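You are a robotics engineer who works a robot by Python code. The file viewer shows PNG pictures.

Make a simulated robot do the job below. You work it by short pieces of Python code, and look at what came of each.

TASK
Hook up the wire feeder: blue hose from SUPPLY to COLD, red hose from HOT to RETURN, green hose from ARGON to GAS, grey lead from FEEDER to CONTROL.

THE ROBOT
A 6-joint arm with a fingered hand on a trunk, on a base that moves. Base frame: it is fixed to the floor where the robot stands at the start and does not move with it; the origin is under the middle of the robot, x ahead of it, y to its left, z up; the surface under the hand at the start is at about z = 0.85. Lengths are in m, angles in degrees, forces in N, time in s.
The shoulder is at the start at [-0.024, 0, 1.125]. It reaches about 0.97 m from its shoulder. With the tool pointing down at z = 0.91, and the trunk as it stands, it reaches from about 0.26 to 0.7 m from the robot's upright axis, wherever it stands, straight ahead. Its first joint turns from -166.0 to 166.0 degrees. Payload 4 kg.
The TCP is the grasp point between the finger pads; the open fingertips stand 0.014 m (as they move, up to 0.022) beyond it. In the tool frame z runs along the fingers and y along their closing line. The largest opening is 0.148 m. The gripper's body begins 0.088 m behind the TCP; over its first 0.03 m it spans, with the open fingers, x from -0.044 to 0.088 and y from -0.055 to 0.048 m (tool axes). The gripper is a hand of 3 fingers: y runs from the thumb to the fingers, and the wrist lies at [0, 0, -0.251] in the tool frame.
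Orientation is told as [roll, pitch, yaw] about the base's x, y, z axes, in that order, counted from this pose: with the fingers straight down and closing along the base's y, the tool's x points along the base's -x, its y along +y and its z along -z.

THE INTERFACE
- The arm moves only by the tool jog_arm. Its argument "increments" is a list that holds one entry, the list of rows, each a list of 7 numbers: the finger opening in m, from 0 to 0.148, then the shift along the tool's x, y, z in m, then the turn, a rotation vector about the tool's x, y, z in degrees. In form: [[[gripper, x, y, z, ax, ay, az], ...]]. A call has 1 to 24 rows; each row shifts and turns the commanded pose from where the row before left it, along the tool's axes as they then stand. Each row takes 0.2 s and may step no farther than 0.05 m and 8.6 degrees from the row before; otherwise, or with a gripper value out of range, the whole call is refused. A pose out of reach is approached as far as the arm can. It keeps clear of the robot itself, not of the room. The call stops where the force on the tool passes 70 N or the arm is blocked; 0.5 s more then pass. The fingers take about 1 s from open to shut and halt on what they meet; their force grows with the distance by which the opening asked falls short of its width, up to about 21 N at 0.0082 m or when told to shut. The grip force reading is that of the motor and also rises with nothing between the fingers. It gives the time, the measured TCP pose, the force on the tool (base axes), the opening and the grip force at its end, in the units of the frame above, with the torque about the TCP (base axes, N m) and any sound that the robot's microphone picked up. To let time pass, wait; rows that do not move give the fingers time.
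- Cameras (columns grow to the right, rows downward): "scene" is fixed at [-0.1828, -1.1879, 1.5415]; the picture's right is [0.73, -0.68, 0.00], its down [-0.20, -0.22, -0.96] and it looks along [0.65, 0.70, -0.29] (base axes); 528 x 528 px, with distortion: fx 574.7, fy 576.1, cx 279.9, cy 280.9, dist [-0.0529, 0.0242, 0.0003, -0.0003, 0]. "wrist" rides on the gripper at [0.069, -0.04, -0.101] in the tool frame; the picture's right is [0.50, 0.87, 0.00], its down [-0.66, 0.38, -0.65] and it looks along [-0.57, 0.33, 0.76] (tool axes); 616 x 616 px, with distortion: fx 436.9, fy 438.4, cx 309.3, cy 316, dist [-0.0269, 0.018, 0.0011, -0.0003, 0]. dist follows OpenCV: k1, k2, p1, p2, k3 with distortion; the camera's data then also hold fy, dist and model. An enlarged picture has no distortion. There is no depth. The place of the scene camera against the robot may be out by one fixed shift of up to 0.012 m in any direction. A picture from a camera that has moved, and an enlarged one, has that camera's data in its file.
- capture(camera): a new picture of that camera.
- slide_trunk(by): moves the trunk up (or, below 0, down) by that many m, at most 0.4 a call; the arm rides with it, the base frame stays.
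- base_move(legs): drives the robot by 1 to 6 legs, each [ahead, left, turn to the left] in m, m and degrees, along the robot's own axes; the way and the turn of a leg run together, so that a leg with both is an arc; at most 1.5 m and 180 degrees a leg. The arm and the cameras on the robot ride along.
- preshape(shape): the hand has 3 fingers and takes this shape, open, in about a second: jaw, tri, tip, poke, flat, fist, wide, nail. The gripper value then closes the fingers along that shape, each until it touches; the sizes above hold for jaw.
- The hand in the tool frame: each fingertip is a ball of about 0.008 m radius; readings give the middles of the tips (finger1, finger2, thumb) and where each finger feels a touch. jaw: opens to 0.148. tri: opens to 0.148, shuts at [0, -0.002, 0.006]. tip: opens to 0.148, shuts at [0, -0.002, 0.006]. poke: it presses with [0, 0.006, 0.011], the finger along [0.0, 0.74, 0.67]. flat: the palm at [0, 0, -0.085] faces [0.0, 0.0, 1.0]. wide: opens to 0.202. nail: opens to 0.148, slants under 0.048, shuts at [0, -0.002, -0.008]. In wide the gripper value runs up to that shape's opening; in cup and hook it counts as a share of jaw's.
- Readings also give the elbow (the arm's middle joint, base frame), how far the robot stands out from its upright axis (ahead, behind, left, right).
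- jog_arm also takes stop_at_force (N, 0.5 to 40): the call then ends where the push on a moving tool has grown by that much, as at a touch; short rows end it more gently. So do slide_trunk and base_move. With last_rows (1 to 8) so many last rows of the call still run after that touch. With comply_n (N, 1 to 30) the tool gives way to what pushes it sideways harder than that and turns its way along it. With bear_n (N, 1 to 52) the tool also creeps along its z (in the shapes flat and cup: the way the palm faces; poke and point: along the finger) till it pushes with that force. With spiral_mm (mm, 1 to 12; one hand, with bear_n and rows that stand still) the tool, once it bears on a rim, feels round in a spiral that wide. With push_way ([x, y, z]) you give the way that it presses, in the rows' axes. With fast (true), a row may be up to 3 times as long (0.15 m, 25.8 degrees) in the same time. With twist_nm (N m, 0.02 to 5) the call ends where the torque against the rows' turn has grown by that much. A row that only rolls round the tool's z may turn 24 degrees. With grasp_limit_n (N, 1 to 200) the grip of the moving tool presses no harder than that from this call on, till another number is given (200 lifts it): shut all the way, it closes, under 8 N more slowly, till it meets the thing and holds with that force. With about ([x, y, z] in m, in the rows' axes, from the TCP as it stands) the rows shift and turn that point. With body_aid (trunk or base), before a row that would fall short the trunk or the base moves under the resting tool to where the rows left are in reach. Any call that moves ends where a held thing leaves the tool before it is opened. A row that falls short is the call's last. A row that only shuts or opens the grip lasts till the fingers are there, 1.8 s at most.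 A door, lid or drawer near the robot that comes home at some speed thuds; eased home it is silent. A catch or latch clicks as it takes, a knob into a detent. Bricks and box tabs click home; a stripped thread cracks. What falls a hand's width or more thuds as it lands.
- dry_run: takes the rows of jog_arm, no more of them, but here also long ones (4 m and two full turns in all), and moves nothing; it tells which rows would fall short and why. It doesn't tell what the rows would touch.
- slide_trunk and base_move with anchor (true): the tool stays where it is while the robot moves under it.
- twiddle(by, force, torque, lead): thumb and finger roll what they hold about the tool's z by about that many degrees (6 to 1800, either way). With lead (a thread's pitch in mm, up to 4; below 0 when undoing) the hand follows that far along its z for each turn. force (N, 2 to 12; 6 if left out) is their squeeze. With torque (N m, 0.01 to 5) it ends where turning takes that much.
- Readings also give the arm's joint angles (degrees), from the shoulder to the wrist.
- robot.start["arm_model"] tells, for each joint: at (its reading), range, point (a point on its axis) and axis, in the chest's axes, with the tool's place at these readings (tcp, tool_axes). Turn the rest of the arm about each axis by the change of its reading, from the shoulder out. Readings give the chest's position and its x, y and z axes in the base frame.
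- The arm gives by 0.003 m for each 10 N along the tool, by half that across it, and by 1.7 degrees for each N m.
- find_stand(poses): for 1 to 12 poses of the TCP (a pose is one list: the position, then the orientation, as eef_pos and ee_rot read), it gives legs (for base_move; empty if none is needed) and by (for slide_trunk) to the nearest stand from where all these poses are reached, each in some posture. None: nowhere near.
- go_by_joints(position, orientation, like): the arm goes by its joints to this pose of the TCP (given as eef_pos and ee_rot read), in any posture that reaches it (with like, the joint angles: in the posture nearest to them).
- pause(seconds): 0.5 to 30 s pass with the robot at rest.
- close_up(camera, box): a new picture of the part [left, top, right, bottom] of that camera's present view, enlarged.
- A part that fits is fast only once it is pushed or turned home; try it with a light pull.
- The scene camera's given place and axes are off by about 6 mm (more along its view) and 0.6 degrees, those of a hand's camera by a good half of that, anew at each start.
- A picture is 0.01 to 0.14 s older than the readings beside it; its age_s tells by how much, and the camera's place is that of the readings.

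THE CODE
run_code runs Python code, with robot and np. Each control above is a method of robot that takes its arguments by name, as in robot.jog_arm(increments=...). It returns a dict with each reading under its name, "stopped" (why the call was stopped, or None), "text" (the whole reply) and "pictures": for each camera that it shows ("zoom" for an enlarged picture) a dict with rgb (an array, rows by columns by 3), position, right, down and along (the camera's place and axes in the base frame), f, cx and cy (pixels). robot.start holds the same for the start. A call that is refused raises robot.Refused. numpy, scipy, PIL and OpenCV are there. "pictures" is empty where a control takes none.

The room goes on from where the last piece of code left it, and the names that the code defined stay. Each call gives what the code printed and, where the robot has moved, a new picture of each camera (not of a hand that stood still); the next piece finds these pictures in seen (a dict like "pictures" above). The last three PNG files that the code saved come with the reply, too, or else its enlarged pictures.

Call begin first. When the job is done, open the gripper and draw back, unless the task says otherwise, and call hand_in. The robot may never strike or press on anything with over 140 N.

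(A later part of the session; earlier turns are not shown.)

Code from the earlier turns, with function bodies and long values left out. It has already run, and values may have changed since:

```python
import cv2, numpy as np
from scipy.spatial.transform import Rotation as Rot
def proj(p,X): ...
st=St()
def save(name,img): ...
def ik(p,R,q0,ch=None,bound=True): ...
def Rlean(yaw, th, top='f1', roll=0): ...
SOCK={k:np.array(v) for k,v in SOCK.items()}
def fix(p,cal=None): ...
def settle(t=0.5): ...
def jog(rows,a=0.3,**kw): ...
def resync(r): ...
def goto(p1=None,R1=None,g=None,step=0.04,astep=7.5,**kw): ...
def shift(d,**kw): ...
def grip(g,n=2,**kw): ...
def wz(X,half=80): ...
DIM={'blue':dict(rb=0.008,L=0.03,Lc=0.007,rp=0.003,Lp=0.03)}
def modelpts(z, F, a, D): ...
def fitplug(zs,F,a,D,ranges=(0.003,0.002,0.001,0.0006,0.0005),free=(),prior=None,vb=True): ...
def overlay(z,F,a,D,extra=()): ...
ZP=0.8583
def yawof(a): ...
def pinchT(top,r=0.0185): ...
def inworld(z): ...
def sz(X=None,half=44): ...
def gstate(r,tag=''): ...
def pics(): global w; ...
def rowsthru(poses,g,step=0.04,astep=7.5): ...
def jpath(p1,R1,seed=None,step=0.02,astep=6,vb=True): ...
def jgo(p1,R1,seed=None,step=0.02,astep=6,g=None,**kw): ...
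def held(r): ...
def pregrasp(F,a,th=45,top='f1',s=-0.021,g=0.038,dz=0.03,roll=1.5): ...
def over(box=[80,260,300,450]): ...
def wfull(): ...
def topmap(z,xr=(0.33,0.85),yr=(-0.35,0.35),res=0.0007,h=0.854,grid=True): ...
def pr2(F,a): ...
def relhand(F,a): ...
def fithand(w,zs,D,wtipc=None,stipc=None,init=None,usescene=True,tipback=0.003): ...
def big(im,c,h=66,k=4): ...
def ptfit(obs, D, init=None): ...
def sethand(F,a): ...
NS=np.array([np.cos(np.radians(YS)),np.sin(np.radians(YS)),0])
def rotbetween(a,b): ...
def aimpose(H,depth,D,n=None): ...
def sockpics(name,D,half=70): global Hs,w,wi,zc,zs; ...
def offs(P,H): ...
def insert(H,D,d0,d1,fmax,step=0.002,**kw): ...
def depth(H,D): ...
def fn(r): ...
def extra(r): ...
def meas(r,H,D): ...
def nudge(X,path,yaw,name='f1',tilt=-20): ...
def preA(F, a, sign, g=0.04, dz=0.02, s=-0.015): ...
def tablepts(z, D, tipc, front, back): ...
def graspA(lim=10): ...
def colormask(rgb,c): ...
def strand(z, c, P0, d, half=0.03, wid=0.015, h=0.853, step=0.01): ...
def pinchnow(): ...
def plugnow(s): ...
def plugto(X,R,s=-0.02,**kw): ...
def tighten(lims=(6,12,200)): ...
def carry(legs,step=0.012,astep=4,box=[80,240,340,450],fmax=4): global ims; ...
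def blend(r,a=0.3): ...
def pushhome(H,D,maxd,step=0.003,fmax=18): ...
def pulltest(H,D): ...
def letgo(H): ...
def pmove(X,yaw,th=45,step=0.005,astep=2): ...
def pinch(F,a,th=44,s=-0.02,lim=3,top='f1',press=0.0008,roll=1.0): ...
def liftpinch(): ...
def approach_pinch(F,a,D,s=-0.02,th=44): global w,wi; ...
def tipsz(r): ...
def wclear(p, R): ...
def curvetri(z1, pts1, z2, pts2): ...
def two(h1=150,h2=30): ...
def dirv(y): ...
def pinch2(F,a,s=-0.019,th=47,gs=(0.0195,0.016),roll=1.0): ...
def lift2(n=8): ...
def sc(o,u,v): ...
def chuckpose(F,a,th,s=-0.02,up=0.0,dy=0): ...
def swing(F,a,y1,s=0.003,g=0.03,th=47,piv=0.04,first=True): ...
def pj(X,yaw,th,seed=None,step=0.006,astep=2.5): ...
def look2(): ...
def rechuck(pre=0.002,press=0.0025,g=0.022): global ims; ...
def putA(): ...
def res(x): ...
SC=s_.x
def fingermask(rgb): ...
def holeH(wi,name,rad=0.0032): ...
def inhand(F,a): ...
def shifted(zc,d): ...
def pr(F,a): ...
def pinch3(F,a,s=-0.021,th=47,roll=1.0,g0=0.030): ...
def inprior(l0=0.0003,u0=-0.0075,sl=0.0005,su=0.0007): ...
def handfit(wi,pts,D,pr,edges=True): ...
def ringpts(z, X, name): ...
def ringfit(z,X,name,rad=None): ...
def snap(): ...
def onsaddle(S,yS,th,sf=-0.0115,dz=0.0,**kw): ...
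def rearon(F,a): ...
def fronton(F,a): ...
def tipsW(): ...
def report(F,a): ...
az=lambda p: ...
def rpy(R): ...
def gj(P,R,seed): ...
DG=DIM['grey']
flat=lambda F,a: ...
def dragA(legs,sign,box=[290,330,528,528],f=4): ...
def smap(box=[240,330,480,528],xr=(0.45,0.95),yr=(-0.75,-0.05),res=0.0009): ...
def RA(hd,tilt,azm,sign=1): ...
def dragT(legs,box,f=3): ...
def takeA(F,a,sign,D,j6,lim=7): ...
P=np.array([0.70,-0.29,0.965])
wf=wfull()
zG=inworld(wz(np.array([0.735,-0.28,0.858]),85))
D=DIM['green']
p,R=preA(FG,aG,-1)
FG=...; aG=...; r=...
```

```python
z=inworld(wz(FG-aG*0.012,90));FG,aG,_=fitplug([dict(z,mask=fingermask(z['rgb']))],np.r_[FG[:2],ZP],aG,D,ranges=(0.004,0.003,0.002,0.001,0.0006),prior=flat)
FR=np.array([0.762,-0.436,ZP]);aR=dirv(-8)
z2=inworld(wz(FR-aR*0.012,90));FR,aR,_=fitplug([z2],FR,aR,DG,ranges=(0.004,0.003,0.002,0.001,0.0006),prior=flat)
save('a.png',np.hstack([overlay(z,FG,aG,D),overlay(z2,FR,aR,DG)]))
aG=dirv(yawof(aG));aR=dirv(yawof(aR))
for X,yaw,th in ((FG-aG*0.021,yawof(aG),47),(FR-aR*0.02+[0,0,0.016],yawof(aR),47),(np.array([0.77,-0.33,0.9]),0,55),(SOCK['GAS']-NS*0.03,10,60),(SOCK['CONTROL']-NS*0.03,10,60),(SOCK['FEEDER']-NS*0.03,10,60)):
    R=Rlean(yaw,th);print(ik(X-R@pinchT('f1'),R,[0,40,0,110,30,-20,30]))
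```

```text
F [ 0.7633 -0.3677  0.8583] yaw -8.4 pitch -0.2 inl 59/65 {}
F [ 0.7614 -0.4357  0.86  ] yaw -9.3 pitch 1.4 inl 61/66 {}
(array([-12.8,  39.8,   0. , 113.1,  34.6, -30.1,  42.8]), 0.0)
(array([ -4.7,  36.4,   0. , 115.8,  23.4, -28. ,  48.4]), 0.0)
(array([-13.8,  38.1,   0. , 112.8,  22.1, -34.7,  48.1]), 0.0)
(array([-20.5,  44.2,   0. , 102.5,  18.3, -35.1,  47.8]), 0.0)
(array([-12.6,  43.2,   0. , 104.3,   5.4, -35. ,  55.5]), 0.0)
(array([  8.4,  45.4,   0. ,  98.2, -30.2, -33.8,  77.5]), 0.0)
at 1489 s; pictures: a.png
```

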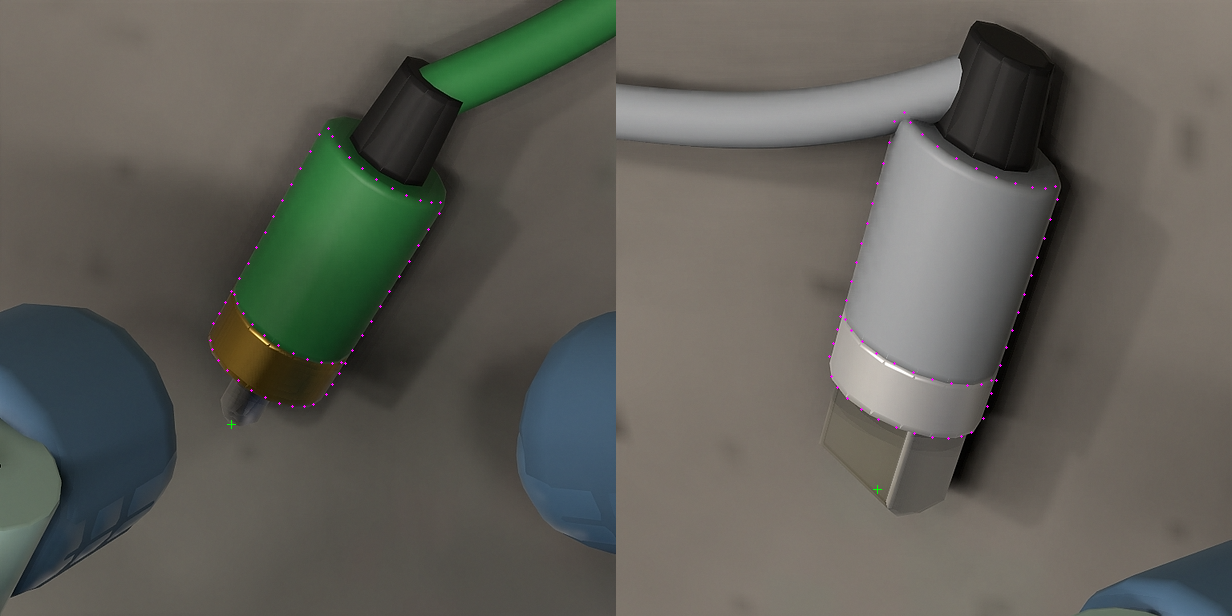

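```python
r=shift([-0.04,0,0.05],step=0.03)
st.top='f1'
R=Rlean(yawof(aG),47,'f1',1.0);X=FG-aG*0.021
r=gj(X-R@pinchT('f1')+[-0.02,0,0.11],R,[-12,30,0,113,34,-25,42])
r=pregrasp(FG,aG,47,'f1',-0.021,g=0.034,dz=0.05,roll=1.0);r=settle()
z2=inworld(wz(FR-aR*0.012,90));save('b.png',overlay(z2,FR,aR,DG))
r=pregrasp(FG,aG,47,'f1',-0.021,g=0.034,dz=0.016,roll=1.0);r=settle();print(r['joint angles'])
z=inworld(wz(FG-aG*0.012,110));F_,a_,_=fitplug([dict(z,mask=fingermask(z['rgb']))],FG,aG,D,ranges=(0.003,0.002,0.001,0.0006),prior=flat)
save('a.png',overlay(z,F_,a_,D))
```

```text
ik [-13.5  23.4   0.  118.7  49.1 -22.   27.8] 0.0
[-13.5, 23.5, 0.0, 118.5, 49.1, -22.1, 27.9] None
[-12.6, 37.6, 0.0, 113.8, 34.6, -28.8, 42.9]
F [ 0.7627 -0.3667  0.8583] yaw -6.8 pitch -0.4 inl 49/57 {}
at 1494 s; pictures: scene, wrist, b.png, a.png
```

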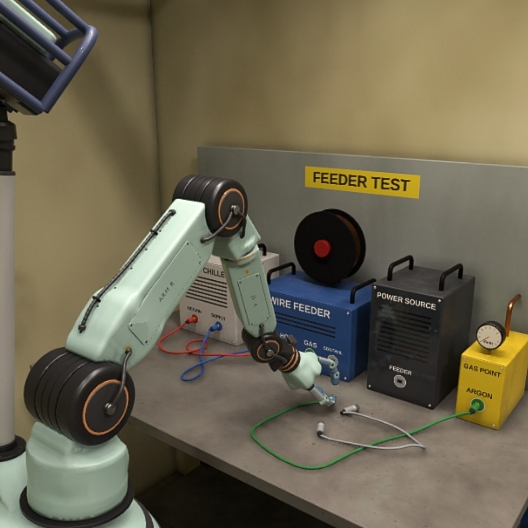

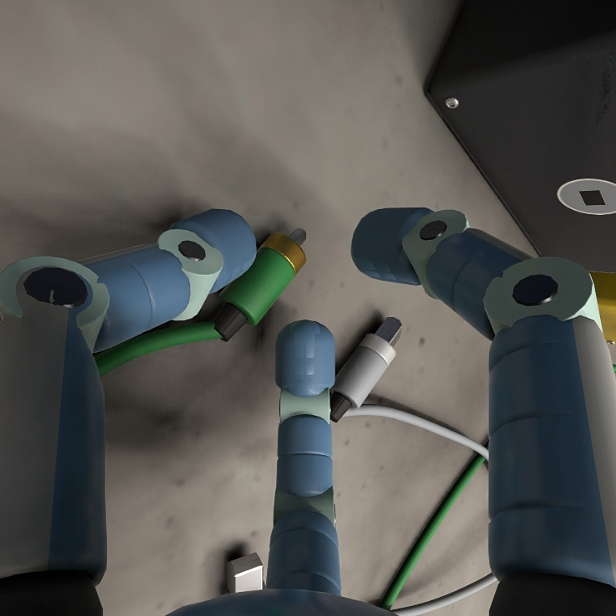

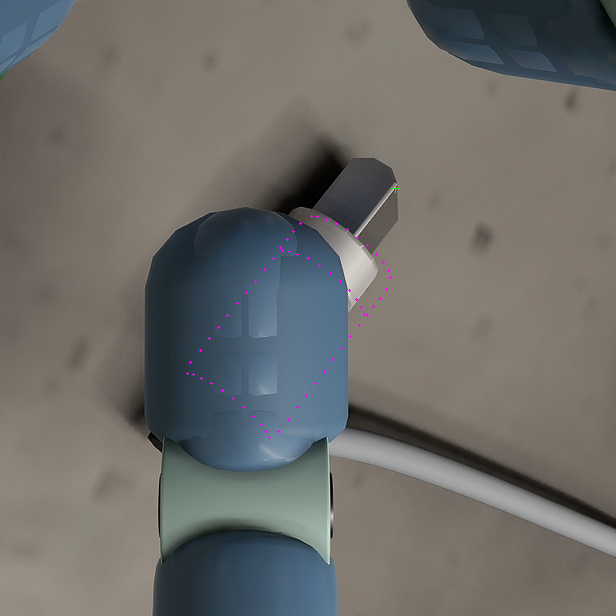

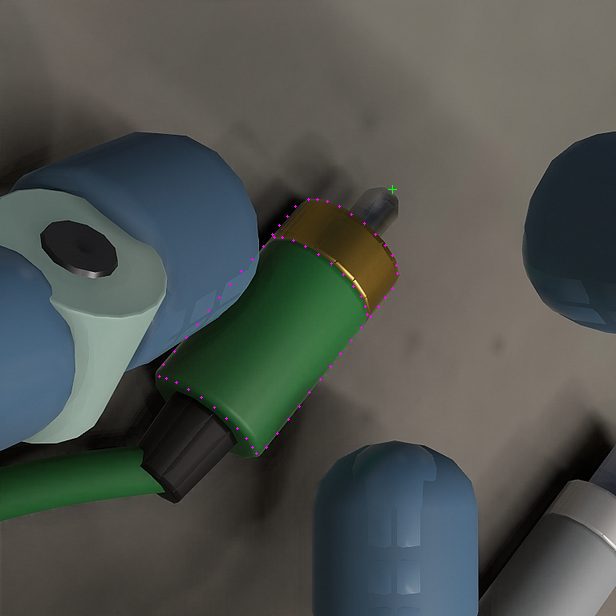

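```python
z2=inworld(wz(FR-aR*0.012,90));FR,aR,_=fitplug([dict(z2,mask=fingermask(z2['rgb']))],np.r_[FR[:2],ZP],aR,DG,ranges=(0.003,0.002,0.001,0.0006),prior=flat)
save('b.png',overlay(z2,FR,aR,DG));aR=dirv(yawof(aR))
FG,aG=F_,dirv(yawof(a_))
r=pinch3(FG,aG,-0.021)
r=lift2()
if held(r):r=shift([0,0,0.016],step=0.003);gstate(r)
wi=inworld(wz(plugnow(-0.015),100));save('a.png',overlay(wi,plugnow(0),st.cR@st.at,D))
```

```text
F [ 0.762  -0.4345  0.8583] yaw -5.4 pitch 3.8 inl 51/60 {}
STOPPED stopped in row 9: the force on the tool changed by as much as was asked; the commanded pose now lies on the row's line, as far along as the tool got
touch at [-1.2  0.9  2.2]
 t1498.5 gap 0.0267 F 0.0 tips(u,l,z) [[20.5, -0.7, 4.9], [-9.8, 18.7, 5.4], [-10.0, -17.9, 4.8]] touch [None, [-6.7, 2.6, 6.2], [-4.8, 2.1, 8.8]] ft [0.8, 1.3, 5.4] 
0.0195 t1500.3 gap 0.0229 F 3.8 tips(u,l,z) [[10.4, 0.4, 3.5], [-7.7, 13.0, 4.4], [-8.7, -13.5, 4.0]] touch [None, [0.3, -5.9, -0.5], [-0.2, 3.3, 2.3]] ft [-0.2, 0.2, 1.3] 
0.016 t1501.9 gap 0.0204 F 13.2 tips(u,l,z) [[6.4, 0.6, 1.2], [-6.5, 13.5, 4.0], [-7.3, -13.4, 4.3]] touch [[-1.7, -1.0, 7.8], [-1.0, -4.6, 1.3], [-0.6, 5.1, 0.9]] ft [-0.5, 0.0, 4.1] 
[0.8731 0.8616 0.8613]
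 t1507.3 gap 0.0191 F 4.4 tips(u,l,z) [[11.6, 0.2, 3.4], [-6.8, 12.9, 5.1], [-7.8, -13.6, 5.1]] touch [None, [-2.1, -5.5, 0.7], [-0.6, 5.5, -0.5]] ft [-0.3, 1.0, -1.3] 
[0.8852 0.8705 0.8701]
 t1508.7 gap 0.0191 F 3.5 tips(u,l,z) [[11.6, 0.2, 3.4], [-6.8, 12.9, 5.1], [-7.8, -13.6, 5.1]] touch [None, [-1.9, -6.1, 1.3], [-0.0, 5.9, 0.3]] ft [0.1, -0.5, 0.0]
at 1509 s; pictures: scene, wrist, b.png, a.png
```

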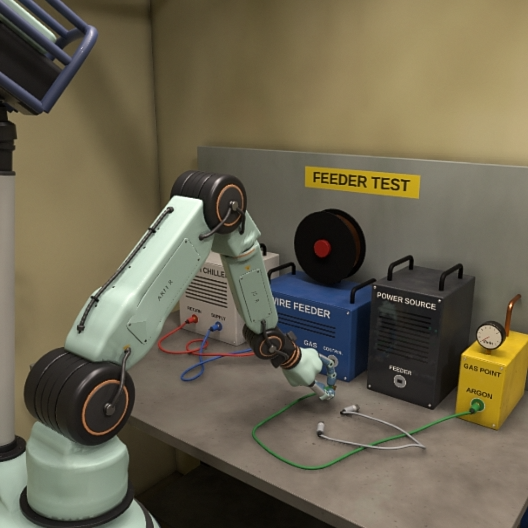

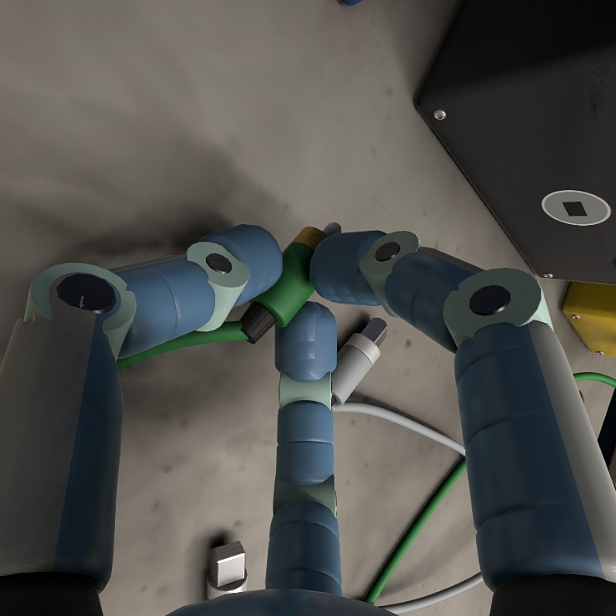

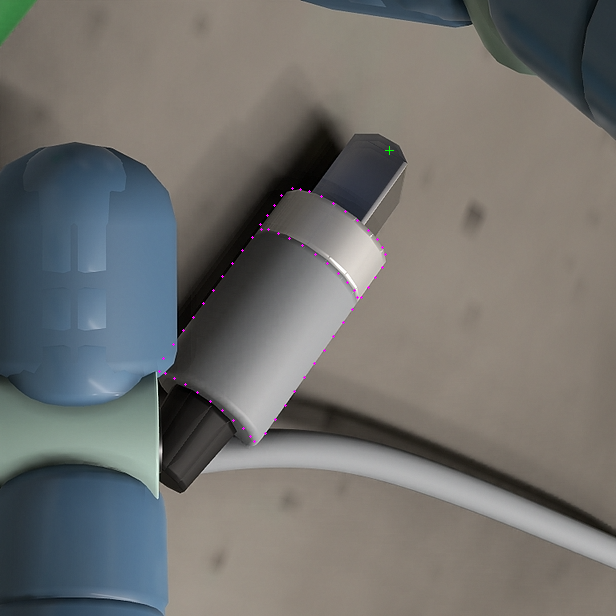

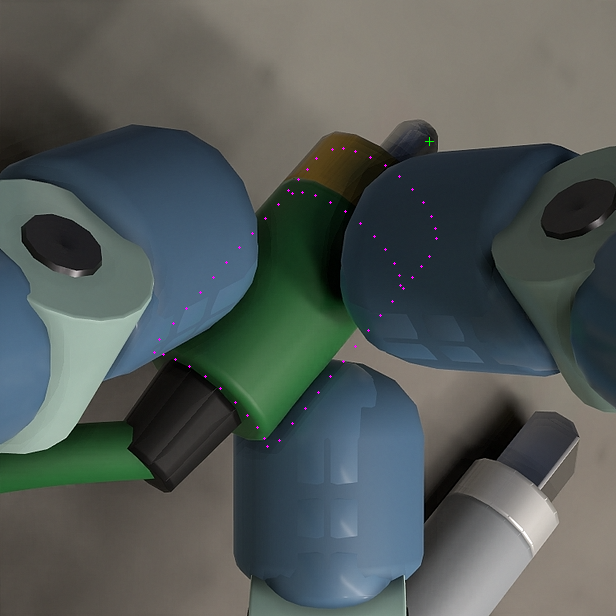

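```python
F1,a1=handfit(wi,[(0.0075,(411,146),0.0005),(-0.03,(212,389),0.0008),(-0.04,(148,460),0.0006)],D,inprior(0.0,-0.007));im0=overlay(wi,F1,a1,D);report(F1,a1)
flat2=lambda F,a:[(F[2]-ZP)/0.0001,a[2]/0.003]
FR,aR,_=fitplug([dict(z2,mask=fingermask(z2['rgb']))],FR,aR,DG,ranges=(0.001,0.0006),prior=flat2);aR=dirv(yawof(aR))
def hover(F2,a2,s2,dz=0.010):
    t=tipsW();F,a=plugnow(0),st.cR@st.at;sp=((t[1]+t[2])/2-F)@a;print('pinch s',sp)
    R=Rot.from_euler('z',yawof(a2)-yawof(a),degrees=True).as_matrix()@st.cR
    S2=F2+a2*s2;S2[2]=ZP+0.016
    if plugnow(sp)[2]<S2[2]+0.016:shift([0,0,S2[2]+0.016-plugnow(sp)[2]],step=0.003)
    r=plugto(S2+[0,0,0.016],R,s=sp,step=0.005,astep=2);gstate(r)
    r=plugto(S2+[0,0,dz],R,s=sp,step=0.003);r=settle();gstate(r);print(r['joint angles'])
    wi=inworld(wz(st.cp+st.cR@np.array([0,0,0.012]),130))
    im=overlay(wi,plugnow(0),st.cR@st.at,D)
    for u in proj(wi,modelpts(wi,F2,a2,D)[0]):cv2.circle(im,tuple(int(round(c)) for c in u),1,(255,255,0),-1)
    for s in (0.013,-0.04):cv2.drawMarker(im,tuple(int(round(c)) for c in proj(wi,F2+a2*s)),(255,255,0),cv2.MARKER_CROSS,9,1)
    save('a.png',im);save('b.png',sz(None,30)['rgb']);return r
r=hover(FR,aR,-0.019)
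save('c.png',im0)
```

```text
centroid s -17.7, axis offset lat -0.1 up -7.1 mm, lean 50.3 side 1.9
F [ 0.7641 -0.3663  0.8839] yaw -6.8 pitch 0.2 inl 39/39 {}
centroid s -17.3, axis offset lat 0.0 up -7.7 mm, lean 46.6 side 0.2
[ 0.  -1.   1.1 -0.9 -0.8  0.  -0.8  0.4]
tips (s,l,z) [[-0.0113, -0.0005, 0.9017], [-0.0225, -0.013, 0.887], [-0.0234, 0.0135, 0.8867]]
F [ 0.7616 -0.4345  0.8583] yaw -8.1 pitch 1.2 inl 54/57 {}
pinch s -0.022953350605776256
 t1512.9 gap 0.0183 F 3.5 tips(u,l,z) [[12.7, -0.9, 3.8], [-7.8, 14.1, 5.0], [-7.8, -13.6, 5.1]] touch [None, [-0.3, -6.4, 0.8], [0.5, 5.1, 0.9]] ft [0.4, -0.6, -1.1] 
 t1514.1 gap 0.0183 F 2.9 tips(u,l,z) [[12.7, -0.9, 3.8], [-7.8, 14.1, 5.0], [-7.8, -13.6, 5.1]] touch [None, [-0.8, -7.3, 0.9], [-0.6, 5.2, 1.3]] ft [0.2, -0.4, -1.1] 
[-4.1, 35.1, 0.0, 116.0, 19.7, -26.3, 51.0]
at 1514 s; pictures: scene, wrist, a.png, b.png, c.png
```

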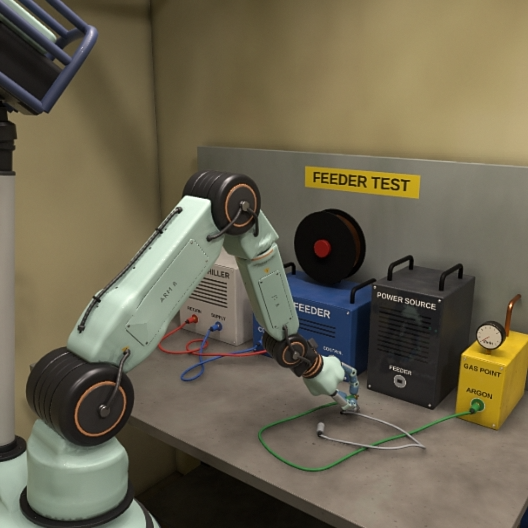

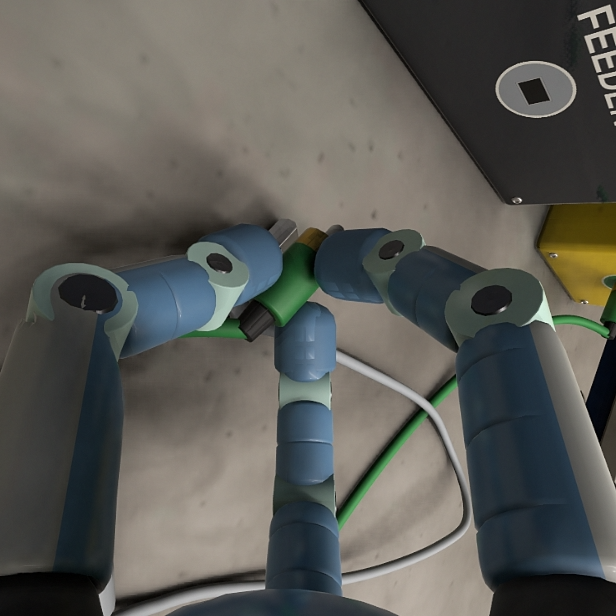

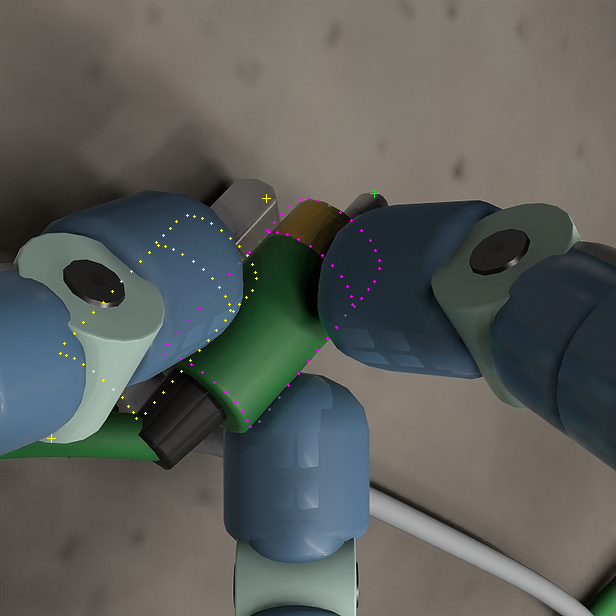

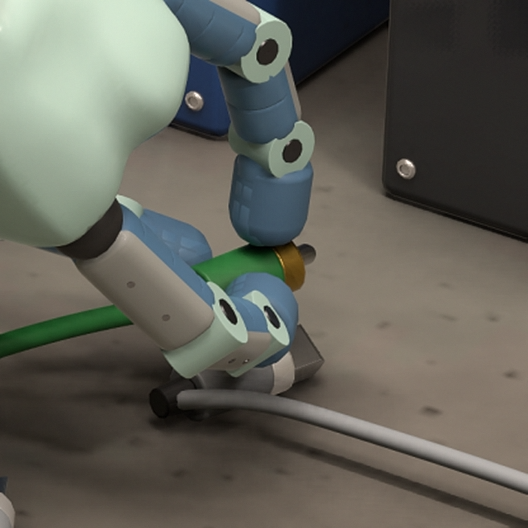

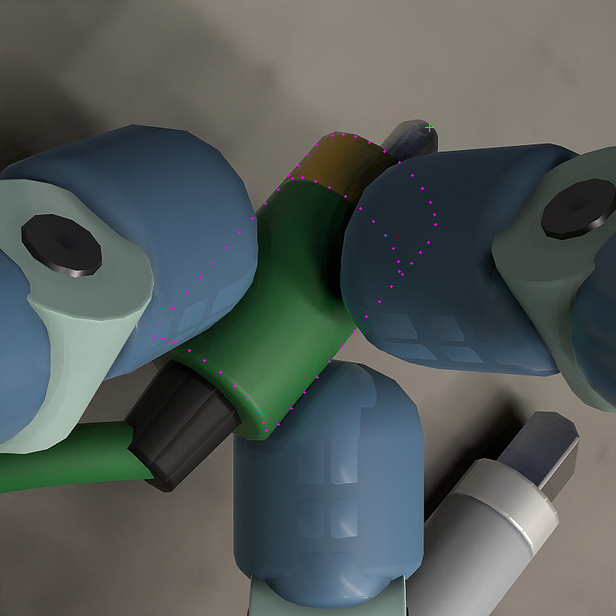

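```python
def shots():
    global wi
    wi=inworld(wz(st.cp+st.cR@np.array([0,0,0.012]),130));save('a.png',wi['rgb']);save('b.png',sz(None,30)['rgb'])
def pressdown(fz=6,n=8):
    r=shift([0,0,-0.007],step=0.002,a=0);gstate(r)
    for i in range(n):
        r=shift([0,0,-0.0013],step=0.00065,a=0);gstate(r,i);
        if not held(r) or r['ft_force'][2]>fz:break
    print(tipsz(r));r=settle();gstate(r);shots();return r
r=pressdown()
```

```text
t1515.2 gap 0.0182 F 2.9 tips(u,l,z) [[12.7, -0.9, 3.8], [-7.8, 14.1, 5.0], [-7.8, -13.6, 5.1]] touch [None, [-1.4, -5.9, 2.2], [-1.3, 5.6, 1.0]] ft [-0.4, 0.8, -2.0] 
0 t1516.0 gap 0.0181 F 2.9 tips(u,l,z) [[12.7, -0.9, 3.8], [-7.8, 14.1, 5.0], [-7.8, -13.6, 5.1]] touch [None, [-1.2, -6.1, 1.7], [-1.0, 5.9, 0.9]] ft [0.1, 0.6, -1.0] 
1 t1516.7 gap 0.0181 F 2.8 tips(u,l,z) [[12.7, -0.9, 3.8], [-7.8, 14.1, 5.0], [-7.8, -13.6, 5.1]] touch [None, [-0.8, -4.6, 1.4], [-0.3, 6.1, 0.8]] ft [-0.1, -0.6, -0.2] 
2 t1517.3 gap 0.0181 F 3.2 tips(u,l,z) [[12.7, -0.9, 3.8], [-7.8, 14.1, 5.0], [-7.8, -13.6, 5.1]] touch [None, [-0.6, -5.5, 2.3], [-1.4, 6.0, 0.2]] ft [0.4, -0.2, 0.1] 
3 t1517.8 gap 0.0181 F 3.0 tips(u,l,z) [[12.7, -0.9, 3.8], [-7.8, 14.1, 5.0], [-7.8, -13.6, 5.1]] touch [None, [-1.4, -5.6, 2.0], [-1.1, 6.5, 1.4]] ft [-0.5, -0.2, 1.0] 
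4 t1518.4 gap 0.0179 F 2.9 tips(u,l,z) [[12.7, -0.9, 3.8], [-7.1, 14.5, 4.8], [-7.8, -13.6, 5.1]] touch [None, [-0.9, -7.1, 1.8], [-1.0, 5.8, -0.1]] ft [0.3, 0.0, 1.3] 
5 t1519.2 gap 0.0183 F 5.0 tips(u,l,z) [[12.7, -0.9, 3.8], [-5.6, 13.9, 4.7], [-7.8, -13.6, 5.1]] touch [None, [-0.1, -5.5, 0.8], [0.4, 6.6, -0.9]] ft [-0.3, 0.6, 2.8] 
6 t1519.7 gap 0.0187 F 6.8 tips(u,l,z) [[11.3, 0.3, 2.5], [-5.8, 13.8, 4.0], [-8.0, -13.1, 4.7]] touch [[-2.2, 0.8, 9.7], [-0.7, -5.5, 1.0], [0.3, 5.9, 0.2]] ft [0.1, -0.1, 6.0] 
7 t1520.2 gap 0.0187 F 7.2 tips(u,l,z) [[11.3, 0.3, 2.5], [-5.8, 13.8, 4.0], [-8.0, -13.1, 4.7]] touch [[-2.8, 0.6, 9.8], [-0.6, -6.2, 1.7], [1.4, 6.2, 0.4]] ft [0.4, 0.5, 6.7] 
[0.8899 0.8762 0.8745]
 t1520.7 gap 0.0187 F 7.4 tips(u,l,z) [[11.3, 0.3, 2.5], [-5.8, 13.8, 4.0], [-8.0, -13.1, 4.7]] touch [[-1.8, 0.1, 9.4], [-0.5, -5.5, 1.1], [-0.3, 5.4, 0.4]] ft [1.2, 0.0, 7.1]
at 1521 s; pictures: scene, wrist, a.png, b.png
```

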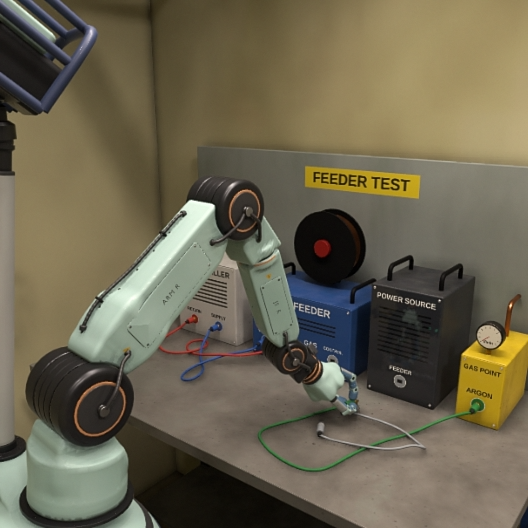

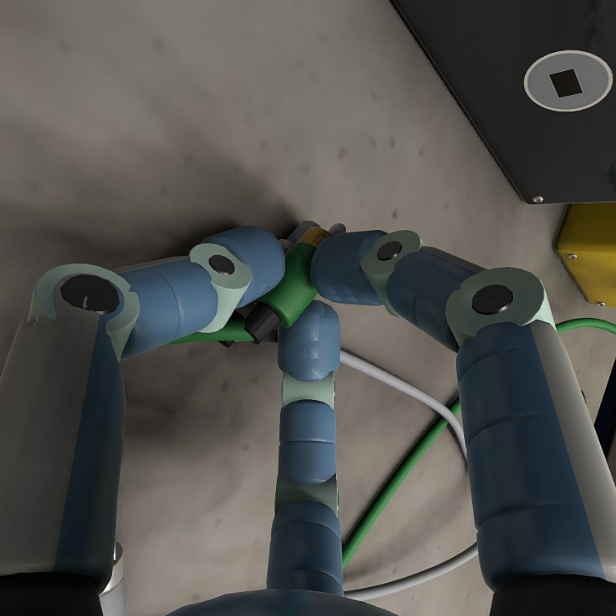

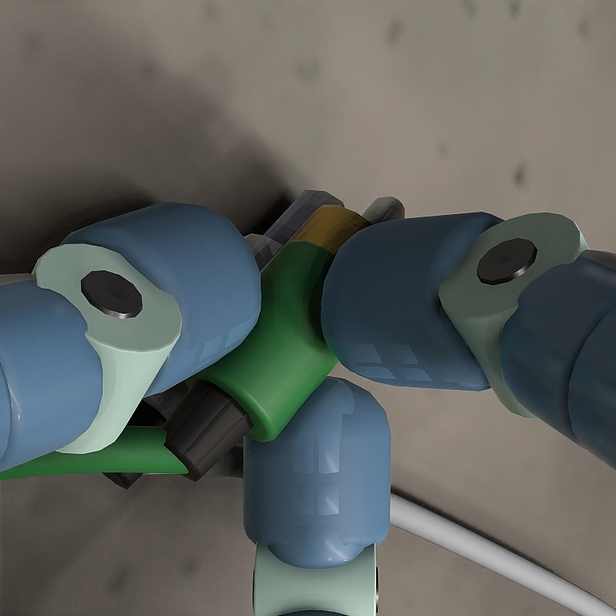

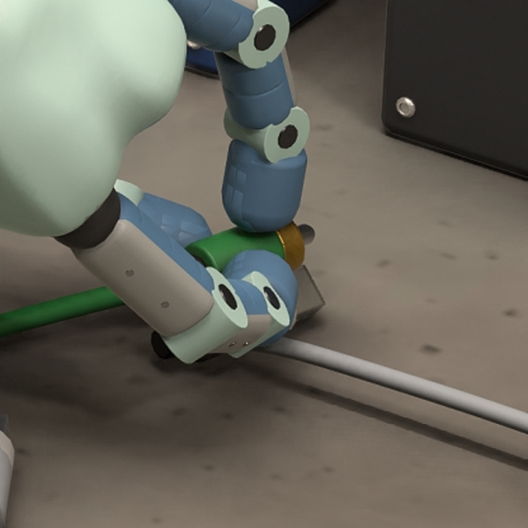

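```python
def ease(g=0.0195,fz=5.5,n=4):
    r=shift([0,0,-0.0015],step=0.00075,g=g,a=0,grasp_limit_n=200);gstate(r);print(tipsz(r))
    r=settle();resync(r);gstate(r)
    for i in range(n):
        if r['ft_force'][2]>fz:break
        r=shift([0,0,-0.001],step=0.001,a=0);gstate(r,i);print(tipsz(r))
    shots();return r
r=ease()
```

```text
t1522.5 gap 0.0206 F 0.0 tips(u,l,z) [[14.0, -0.8, 3.5], [-7.9, 14.6, 5.5], [-8.7, -14.6, 6.2]] touch [[-3.1, 1.3, 8.7], [1.4, -7.5, -0.2], [0.3, 7.0, -1.7]] ft [-2.8, -0.1, 7.5] 
[0.8901 0.8724 0.8719]
 t1523.2 gap 0.0204 F 0.1 tips(u,l,z) [[12.4, 0.3, 4.7], [-7.9, 14.6, 5.5], [-7.7, -14.9, 5.4]] touch [[-1.3, 0.6, 7.5], [1.2, -6.2, -1.3], [-0.9, 6.4, -0.3]] ft [0.3, 0.1, 8.3]
at 1523 s; pictures: scene, wrist, a.png, b.png
```

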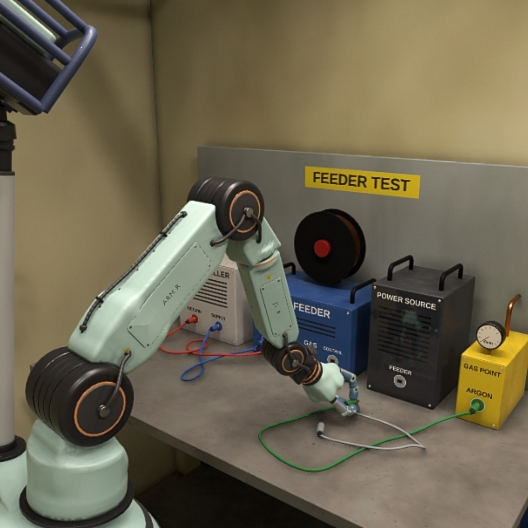

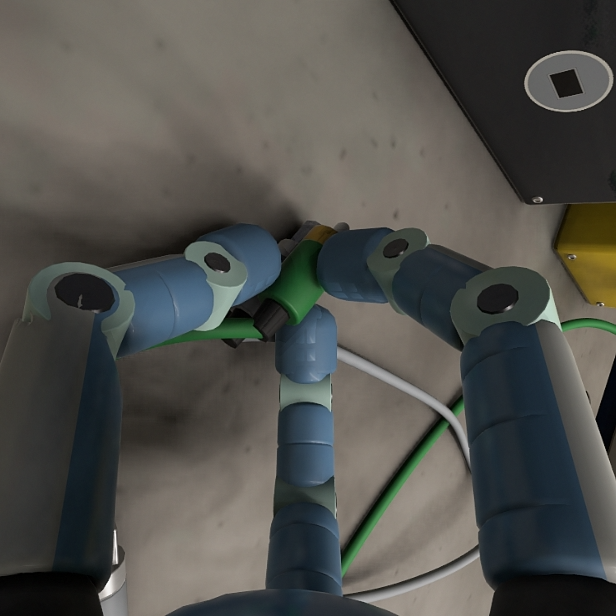

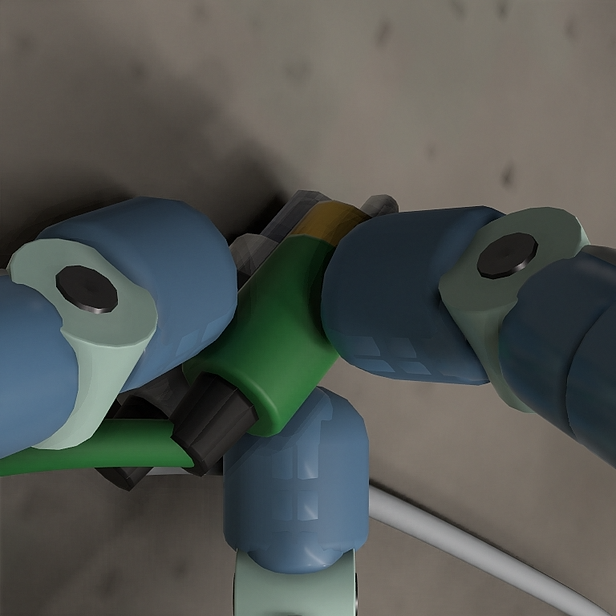

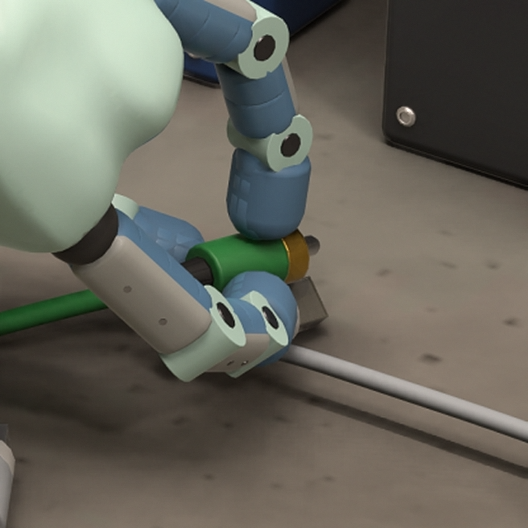

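```python
def closeup():
    r=grip(0.0,1,grasp_limit_n=3);r=settle();gstate(r);print(tipsz(r));resync(r)
    for i in range(4):
        r=shift([0,0,0.0015],step=0.00075,a=0);gstate(r,i)
        if not held(r):break
    if held(r):
        r=shift([0,0,0.002],step=0.0004,grasp_limit_n=7);gstate(r)
    if held(r):
        r=shift([0,0,0.012],step=0.003);gstate(r);r=settle()
    return r
r=closeup()
wi=inworld(wz(st.cp+st.cR@np.array([0,0,0.010]),90));zs=sz(None,30);zc=fix(zs,SC)
save('a.png',np.clip(wi['rgb']*1.4,0,255));save('b.png',zs['rgb'])
```

```text
t1524.2 gap 0.02 F 3.3 tips(u,l,z) [[14.7, 0.3, 4.4], [-6.5, 14.5, 5.4], [-7.9, -14.0, 5.5]] touch [[-2.0, 0.3, 8.0], [0.5, -6.1, -1.2], [1.4, 6.6, -1.6]] ft [-1.5, 1.0, 7.7] 
[0.8899 0.8733 0.8727]
0 t1524.9 gap 0.0202 F 3.1 tips(u,l,z) [[14.7, 0.3, 4.4], [-6.5, 14.5, 5.4], [-7.9, -14.0, 5.5]] touch [[-2.3, 1.1, 8.5], [0.9, -6.7, -0.8], [0.9, 5.9, -1.0]] ft [-1.2, 0.8, 3.6] 
1 t1525.6 gap 0.0196 F 3.2 tips(u,l,z) [[13.7, 0.5, 4.8], [-6.5, 14.5, 5.4], [-8.1, -14.8, 5.4]] touch [[-2.8, 0.2, 7.4], [0.8, -6.5, -1.0], [1.7, 6.9, -0.5]] ft [-0.9, -0.4, 1.3] 
2 t1526.2 gap 0.02 F 3.0 tips(u,l,z) [[13.7, 0.5, 4.8], [-6.5, 14.5, 5.4], [-8.1, -14.8, 5.4]] touch [[-4.9, -0.2, 3.8], [0.8, -6.5, -1.9], [0.6, 6.1, -1.4]] ft [0.6, -0.4, -1.4] 
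3 t1527.0 gap 0.02 F 3.5 tips(u,l,z) [[13.7, 0.5, 4.8], [-6.5, 14.5, 5.4], [-8.1, -14.8, 5.4]] touch [[-6.3, -0.7, 3.8], [0.9, -6.9, -1.3], [0.6, 6.5, -1.6]] ft [0.6, -0.3, -0.3] 
 t1528.3 gap 0.0193 F 4.7 tips(u,l,z) [[12.2, -0.1, 3.9], [-7.3, 13.5, 5.4], [-7.6, -13.7, 5.1]] touch [[-5.1, 0.0, 4.7], [2.5, -5.5, -1.9], [0.2, 5.6, -1.2]] ft [0.0, 0.5, 0.2] 
 t1529.6 gap 0.0193 F 4.9 tips(u,l,z) [[12.2, -0.1, 3.9], [-7.3, 13.5, 5.4], [-7.6, -13.7, 5.1]] touch [[-4.9, 1.2, 5.7], [2.7, -5.9, -1.1], [0.3, 5.6, -1.8]] ft [0.2, -0.1, 0.1]
at 1530 s; pictures: scene, wrist, a.png, b.png
```

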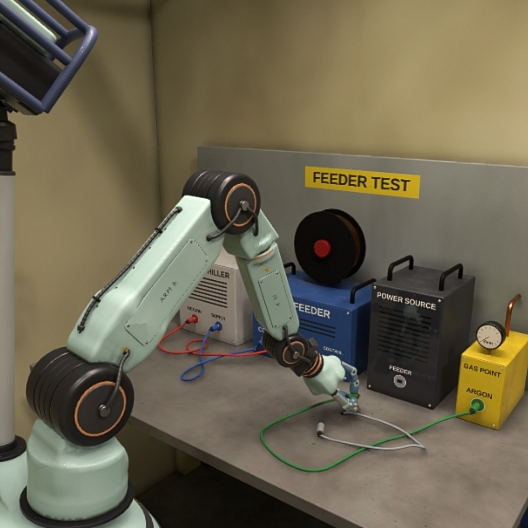

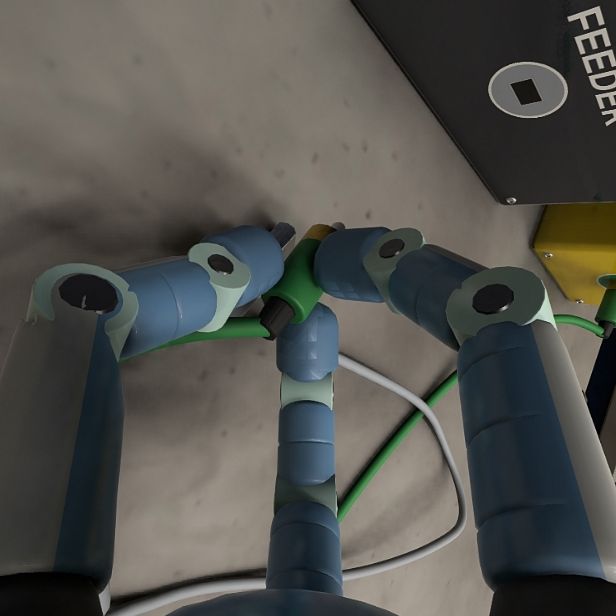

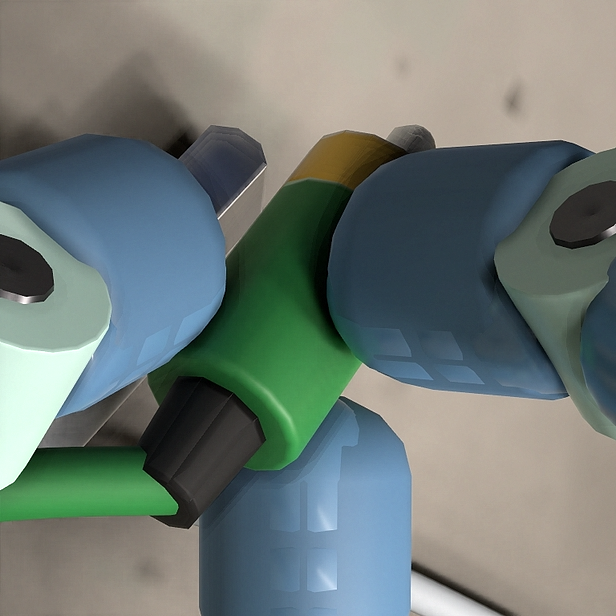

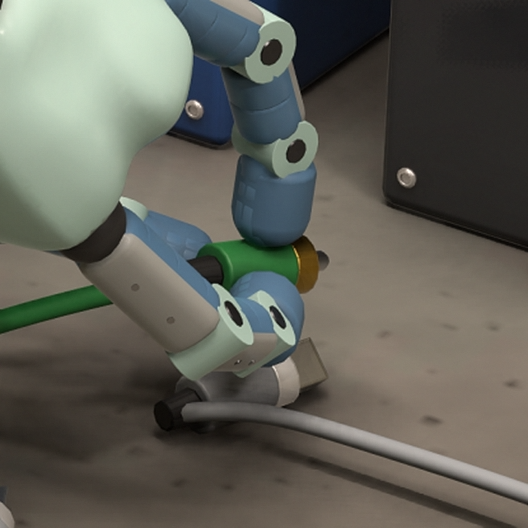

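```python
F,a=handfit(wi,[(0.0075,(410,150),0.0005),(-0.03,(222,402),0.0008),(-0.040,(168,488),0.0006)],D,inprior(0.0,-0.0035,0.0005,0.001))
im0=overlay(wi,F,a,D)
H=SOCK['GAS'].copy()
Rt=Rlean(10.2,55,'f1',0);Rt=rotbetween(Rt@st.at,NS)@Rt
pt_=H-NS*0.035-Rt@(st.Ft+st.at*D['Lp'])
print(pt_,wclear(pt_,Rt),ik(pt_,Rt,st.r['joint angles']))
r=shift([-0.005,0,0.012],step=0.004)
path=jpath(pt_,Rt,None,step=0.008,astep=3);n=len(path)
for k in range(2):
    r=jog(rowsthru(path[k*n//2:(k+1)*n//2],st.g));gstate(r,k)
    if not held(r) or np.linalg.norm(r['ft_force'])>4:print('HALT');break
r=settle()
wi=inworld(wz(plugnow(-0.016),85));wh=inworld(wz(H,60))
Hn=ringfit(wh,H,'GAS',0.01455);print(Hn,offs(Hn[0],H));print(holeH(wh,'GAS'))
save('a.png',np.hstack([im0,np.clip(overlay(wi,plugnow(0),st.cR@st.at,D)*1.4,0,255)]));save('b.png',wh['rgb']);zs=sz(plugnow(0),30);zc=fix(zs,SC);save('c.png',overlay(zc,plugnow(0),st.cR@st.at,D,[H]))
```

```text
centroid s -21.2, axis offset lat 0.1 up -3.2 mm, lean 59.2 side 4.1
F [ 0.768  -0.4367  0.8885] yaw -11.7 pitch -10.6 inl 38/39 {}
centroid s -21.0, axis offset lat 0.3 up -3.4 mm, lean 57.9 side 3.8
[ 0.7  0.1  0.4  0.1 -0.   0.7 -0.9  0.3]
[ 0.7654 -0.2311  0.9076] 0.28381702811932696 (array([-19.4,  40.9,   0. , 110.4,  10.1, -36.8,  52.6]), 0.0)
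q [ -3.9  32.7   0.  117.6  19.8 -25.8  50.7] -> [-19.4  40.9   0.  110.4  10.1 -36.8  52.6] err 0.0 dev 0.010 n 26
0 t1534.3 gap 0.0184 F 4.7 tips(u,l,z) [[12.2, -0.1, 3.9], [-6.3, 13.5, 4.8], [-7.6, -13.7, 5.1]] touch [[-5.2, 0.7, 4.1], [0.5, -5.9, -0.9], [1.4, 6.2, -0.5]] ft [0.9, 0.1, -0.7] 
1 t1537.3 gap 0.0184 F 4.7 tips(u,l,z) [[12.2, -0.1, 3.9], [-6.3, 13.5, 4.8], [-7.6, -13.7, 5.1]] touch [[-4.8, 0.2, 3.4], [0.7, -5.5, -0.2], [1.1, 6.2, -1.4]] ft [0.5, -0.2, -1.2] 
(array([ 0.8354, -0.2164,  0.9014]), np.float64(0.0), np.float64(0.2757839433044709)) [0.4557 2.0809 0.3686]
hole [ 0.8349 -0.2163  0.9015] [0.  2.3 0.5]
[ 0.8349 -0.2163  0.9015]
at 1538 s; pictures: scene, wrist, a.png, b.png, c.png
```

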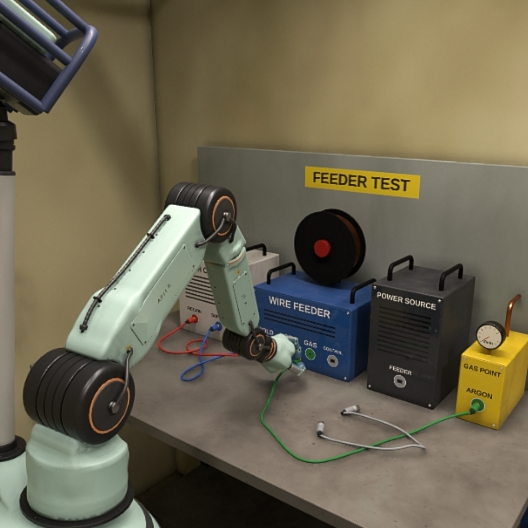

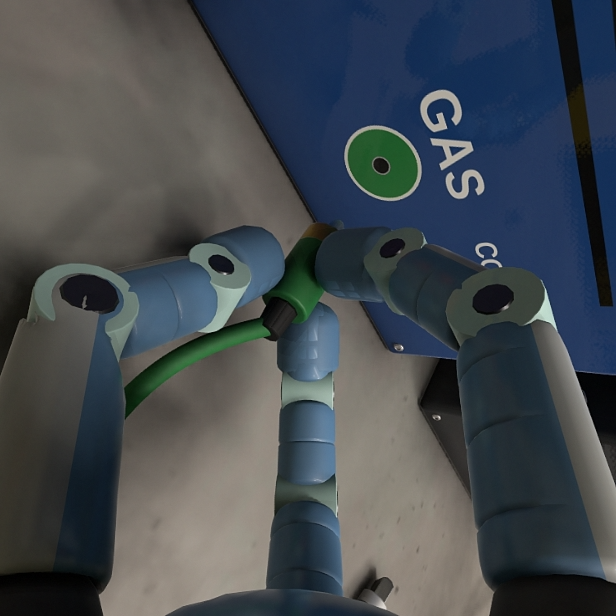

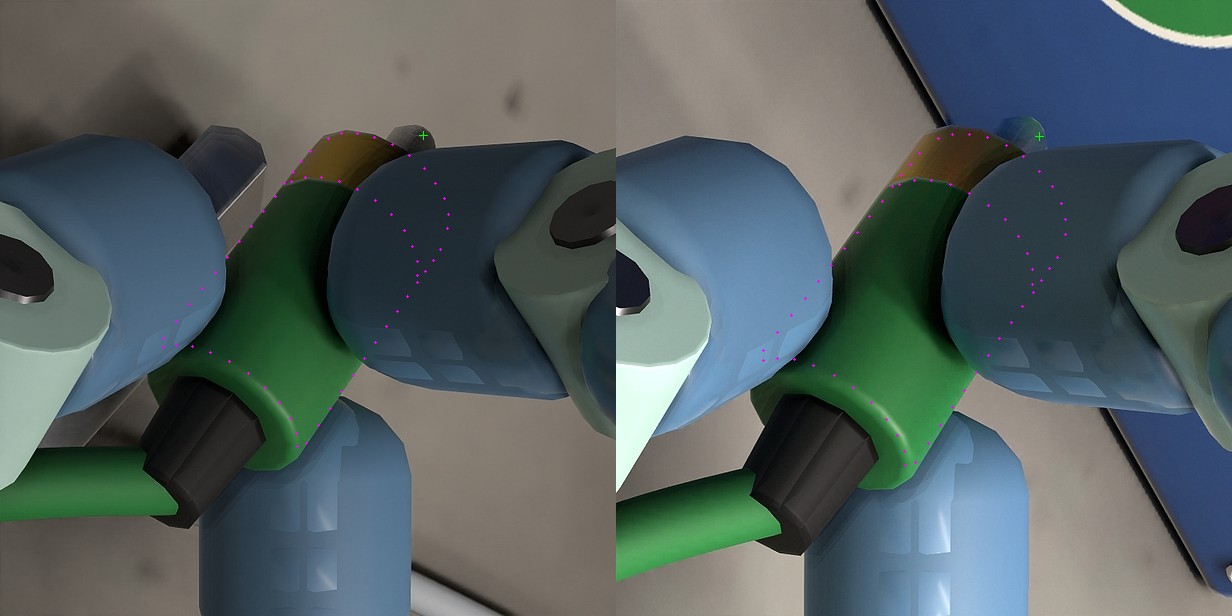

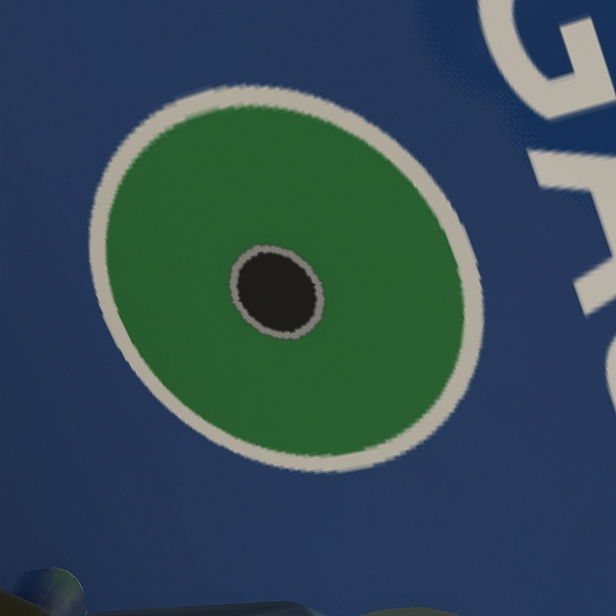

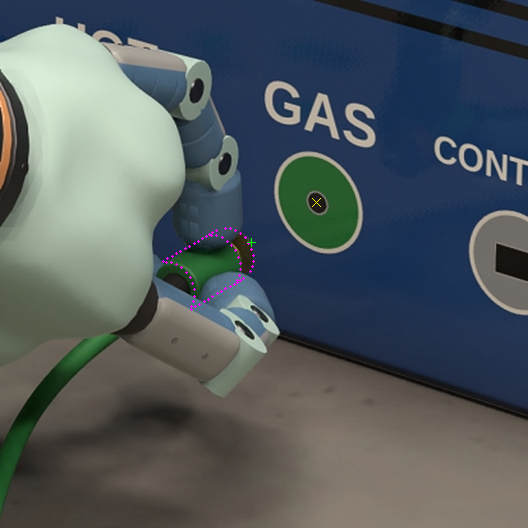

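```python
H=np.array([0.8352,-0.2164,0.9014])
F,a=handfit(wi,[(0.0075,(406,142),0.0004),(-0.03,(213,420),0.0008),(-0.040,(159,514),0.0006)],D,inprior(0.2e-3,-0.0034,0.0005,0.0008))
p,R=aimpose(H,-0.008,D)
r=goto(p,R,step=0.004,astep=2);r=settle();gstate(r)
wi=inworld(wz(plugnow(-0.008),110));save('b.png',np.clip(overlay(wi,plugnow(0),st.cR@st.at,D,[H])*1.4,0,255))
zs=sz(plugnow(0),24);zc=fix(zs,SC);save('c.png',overlay(zc,plugnow(0),st.cR@st.at,D,[H]))
print(ringfit(wi,H,'GAS',0.01455),holeH(wi,'GAS'),meas(r,H,D))
```

```text
centroid s -21.5, axis offset lat 0.3 up -3.3 mm, lean 59.0 side 2.0
F [ 0.7911 -0.2258  0.9006] yaw 12.1 pitch -1.0 inl 35/35 {}
centroid s -21.2, axis offset lat 0.4 up -3.3 mm, lean 58.9 side 1.9
[ 0.3  0.1 -0.3  0.4  0.2  0.6 -0.5  0.2]
 t1540.2 gap 0.0184 F 4.8 tips(u,l,z) [[12.9, 0.7, 4.8], [-8.2, 13.6, 5.4], [-7.6, -13.7, 5.1]] touch [[-5.7, -1.3, 3.4], [2.5, -5.9, -1.3], [0.8, 5.6, -0.9]] ft [0.3, 0.3, -0.4] 
hole [ 0.8349 -0.2165  0.9006] [-0.   2.  -0.4]
(array([ 0.8356, -0.2167,  0.9004]), np.float64(-1.9367357639507587e-09), np.float64(0.5994446237314599)) [ 0.8349 -0.2165  0.9006] [-7.7  0.2  0.2]
at 1540 s; pictures: scene, wrist, b.png, c.png
```

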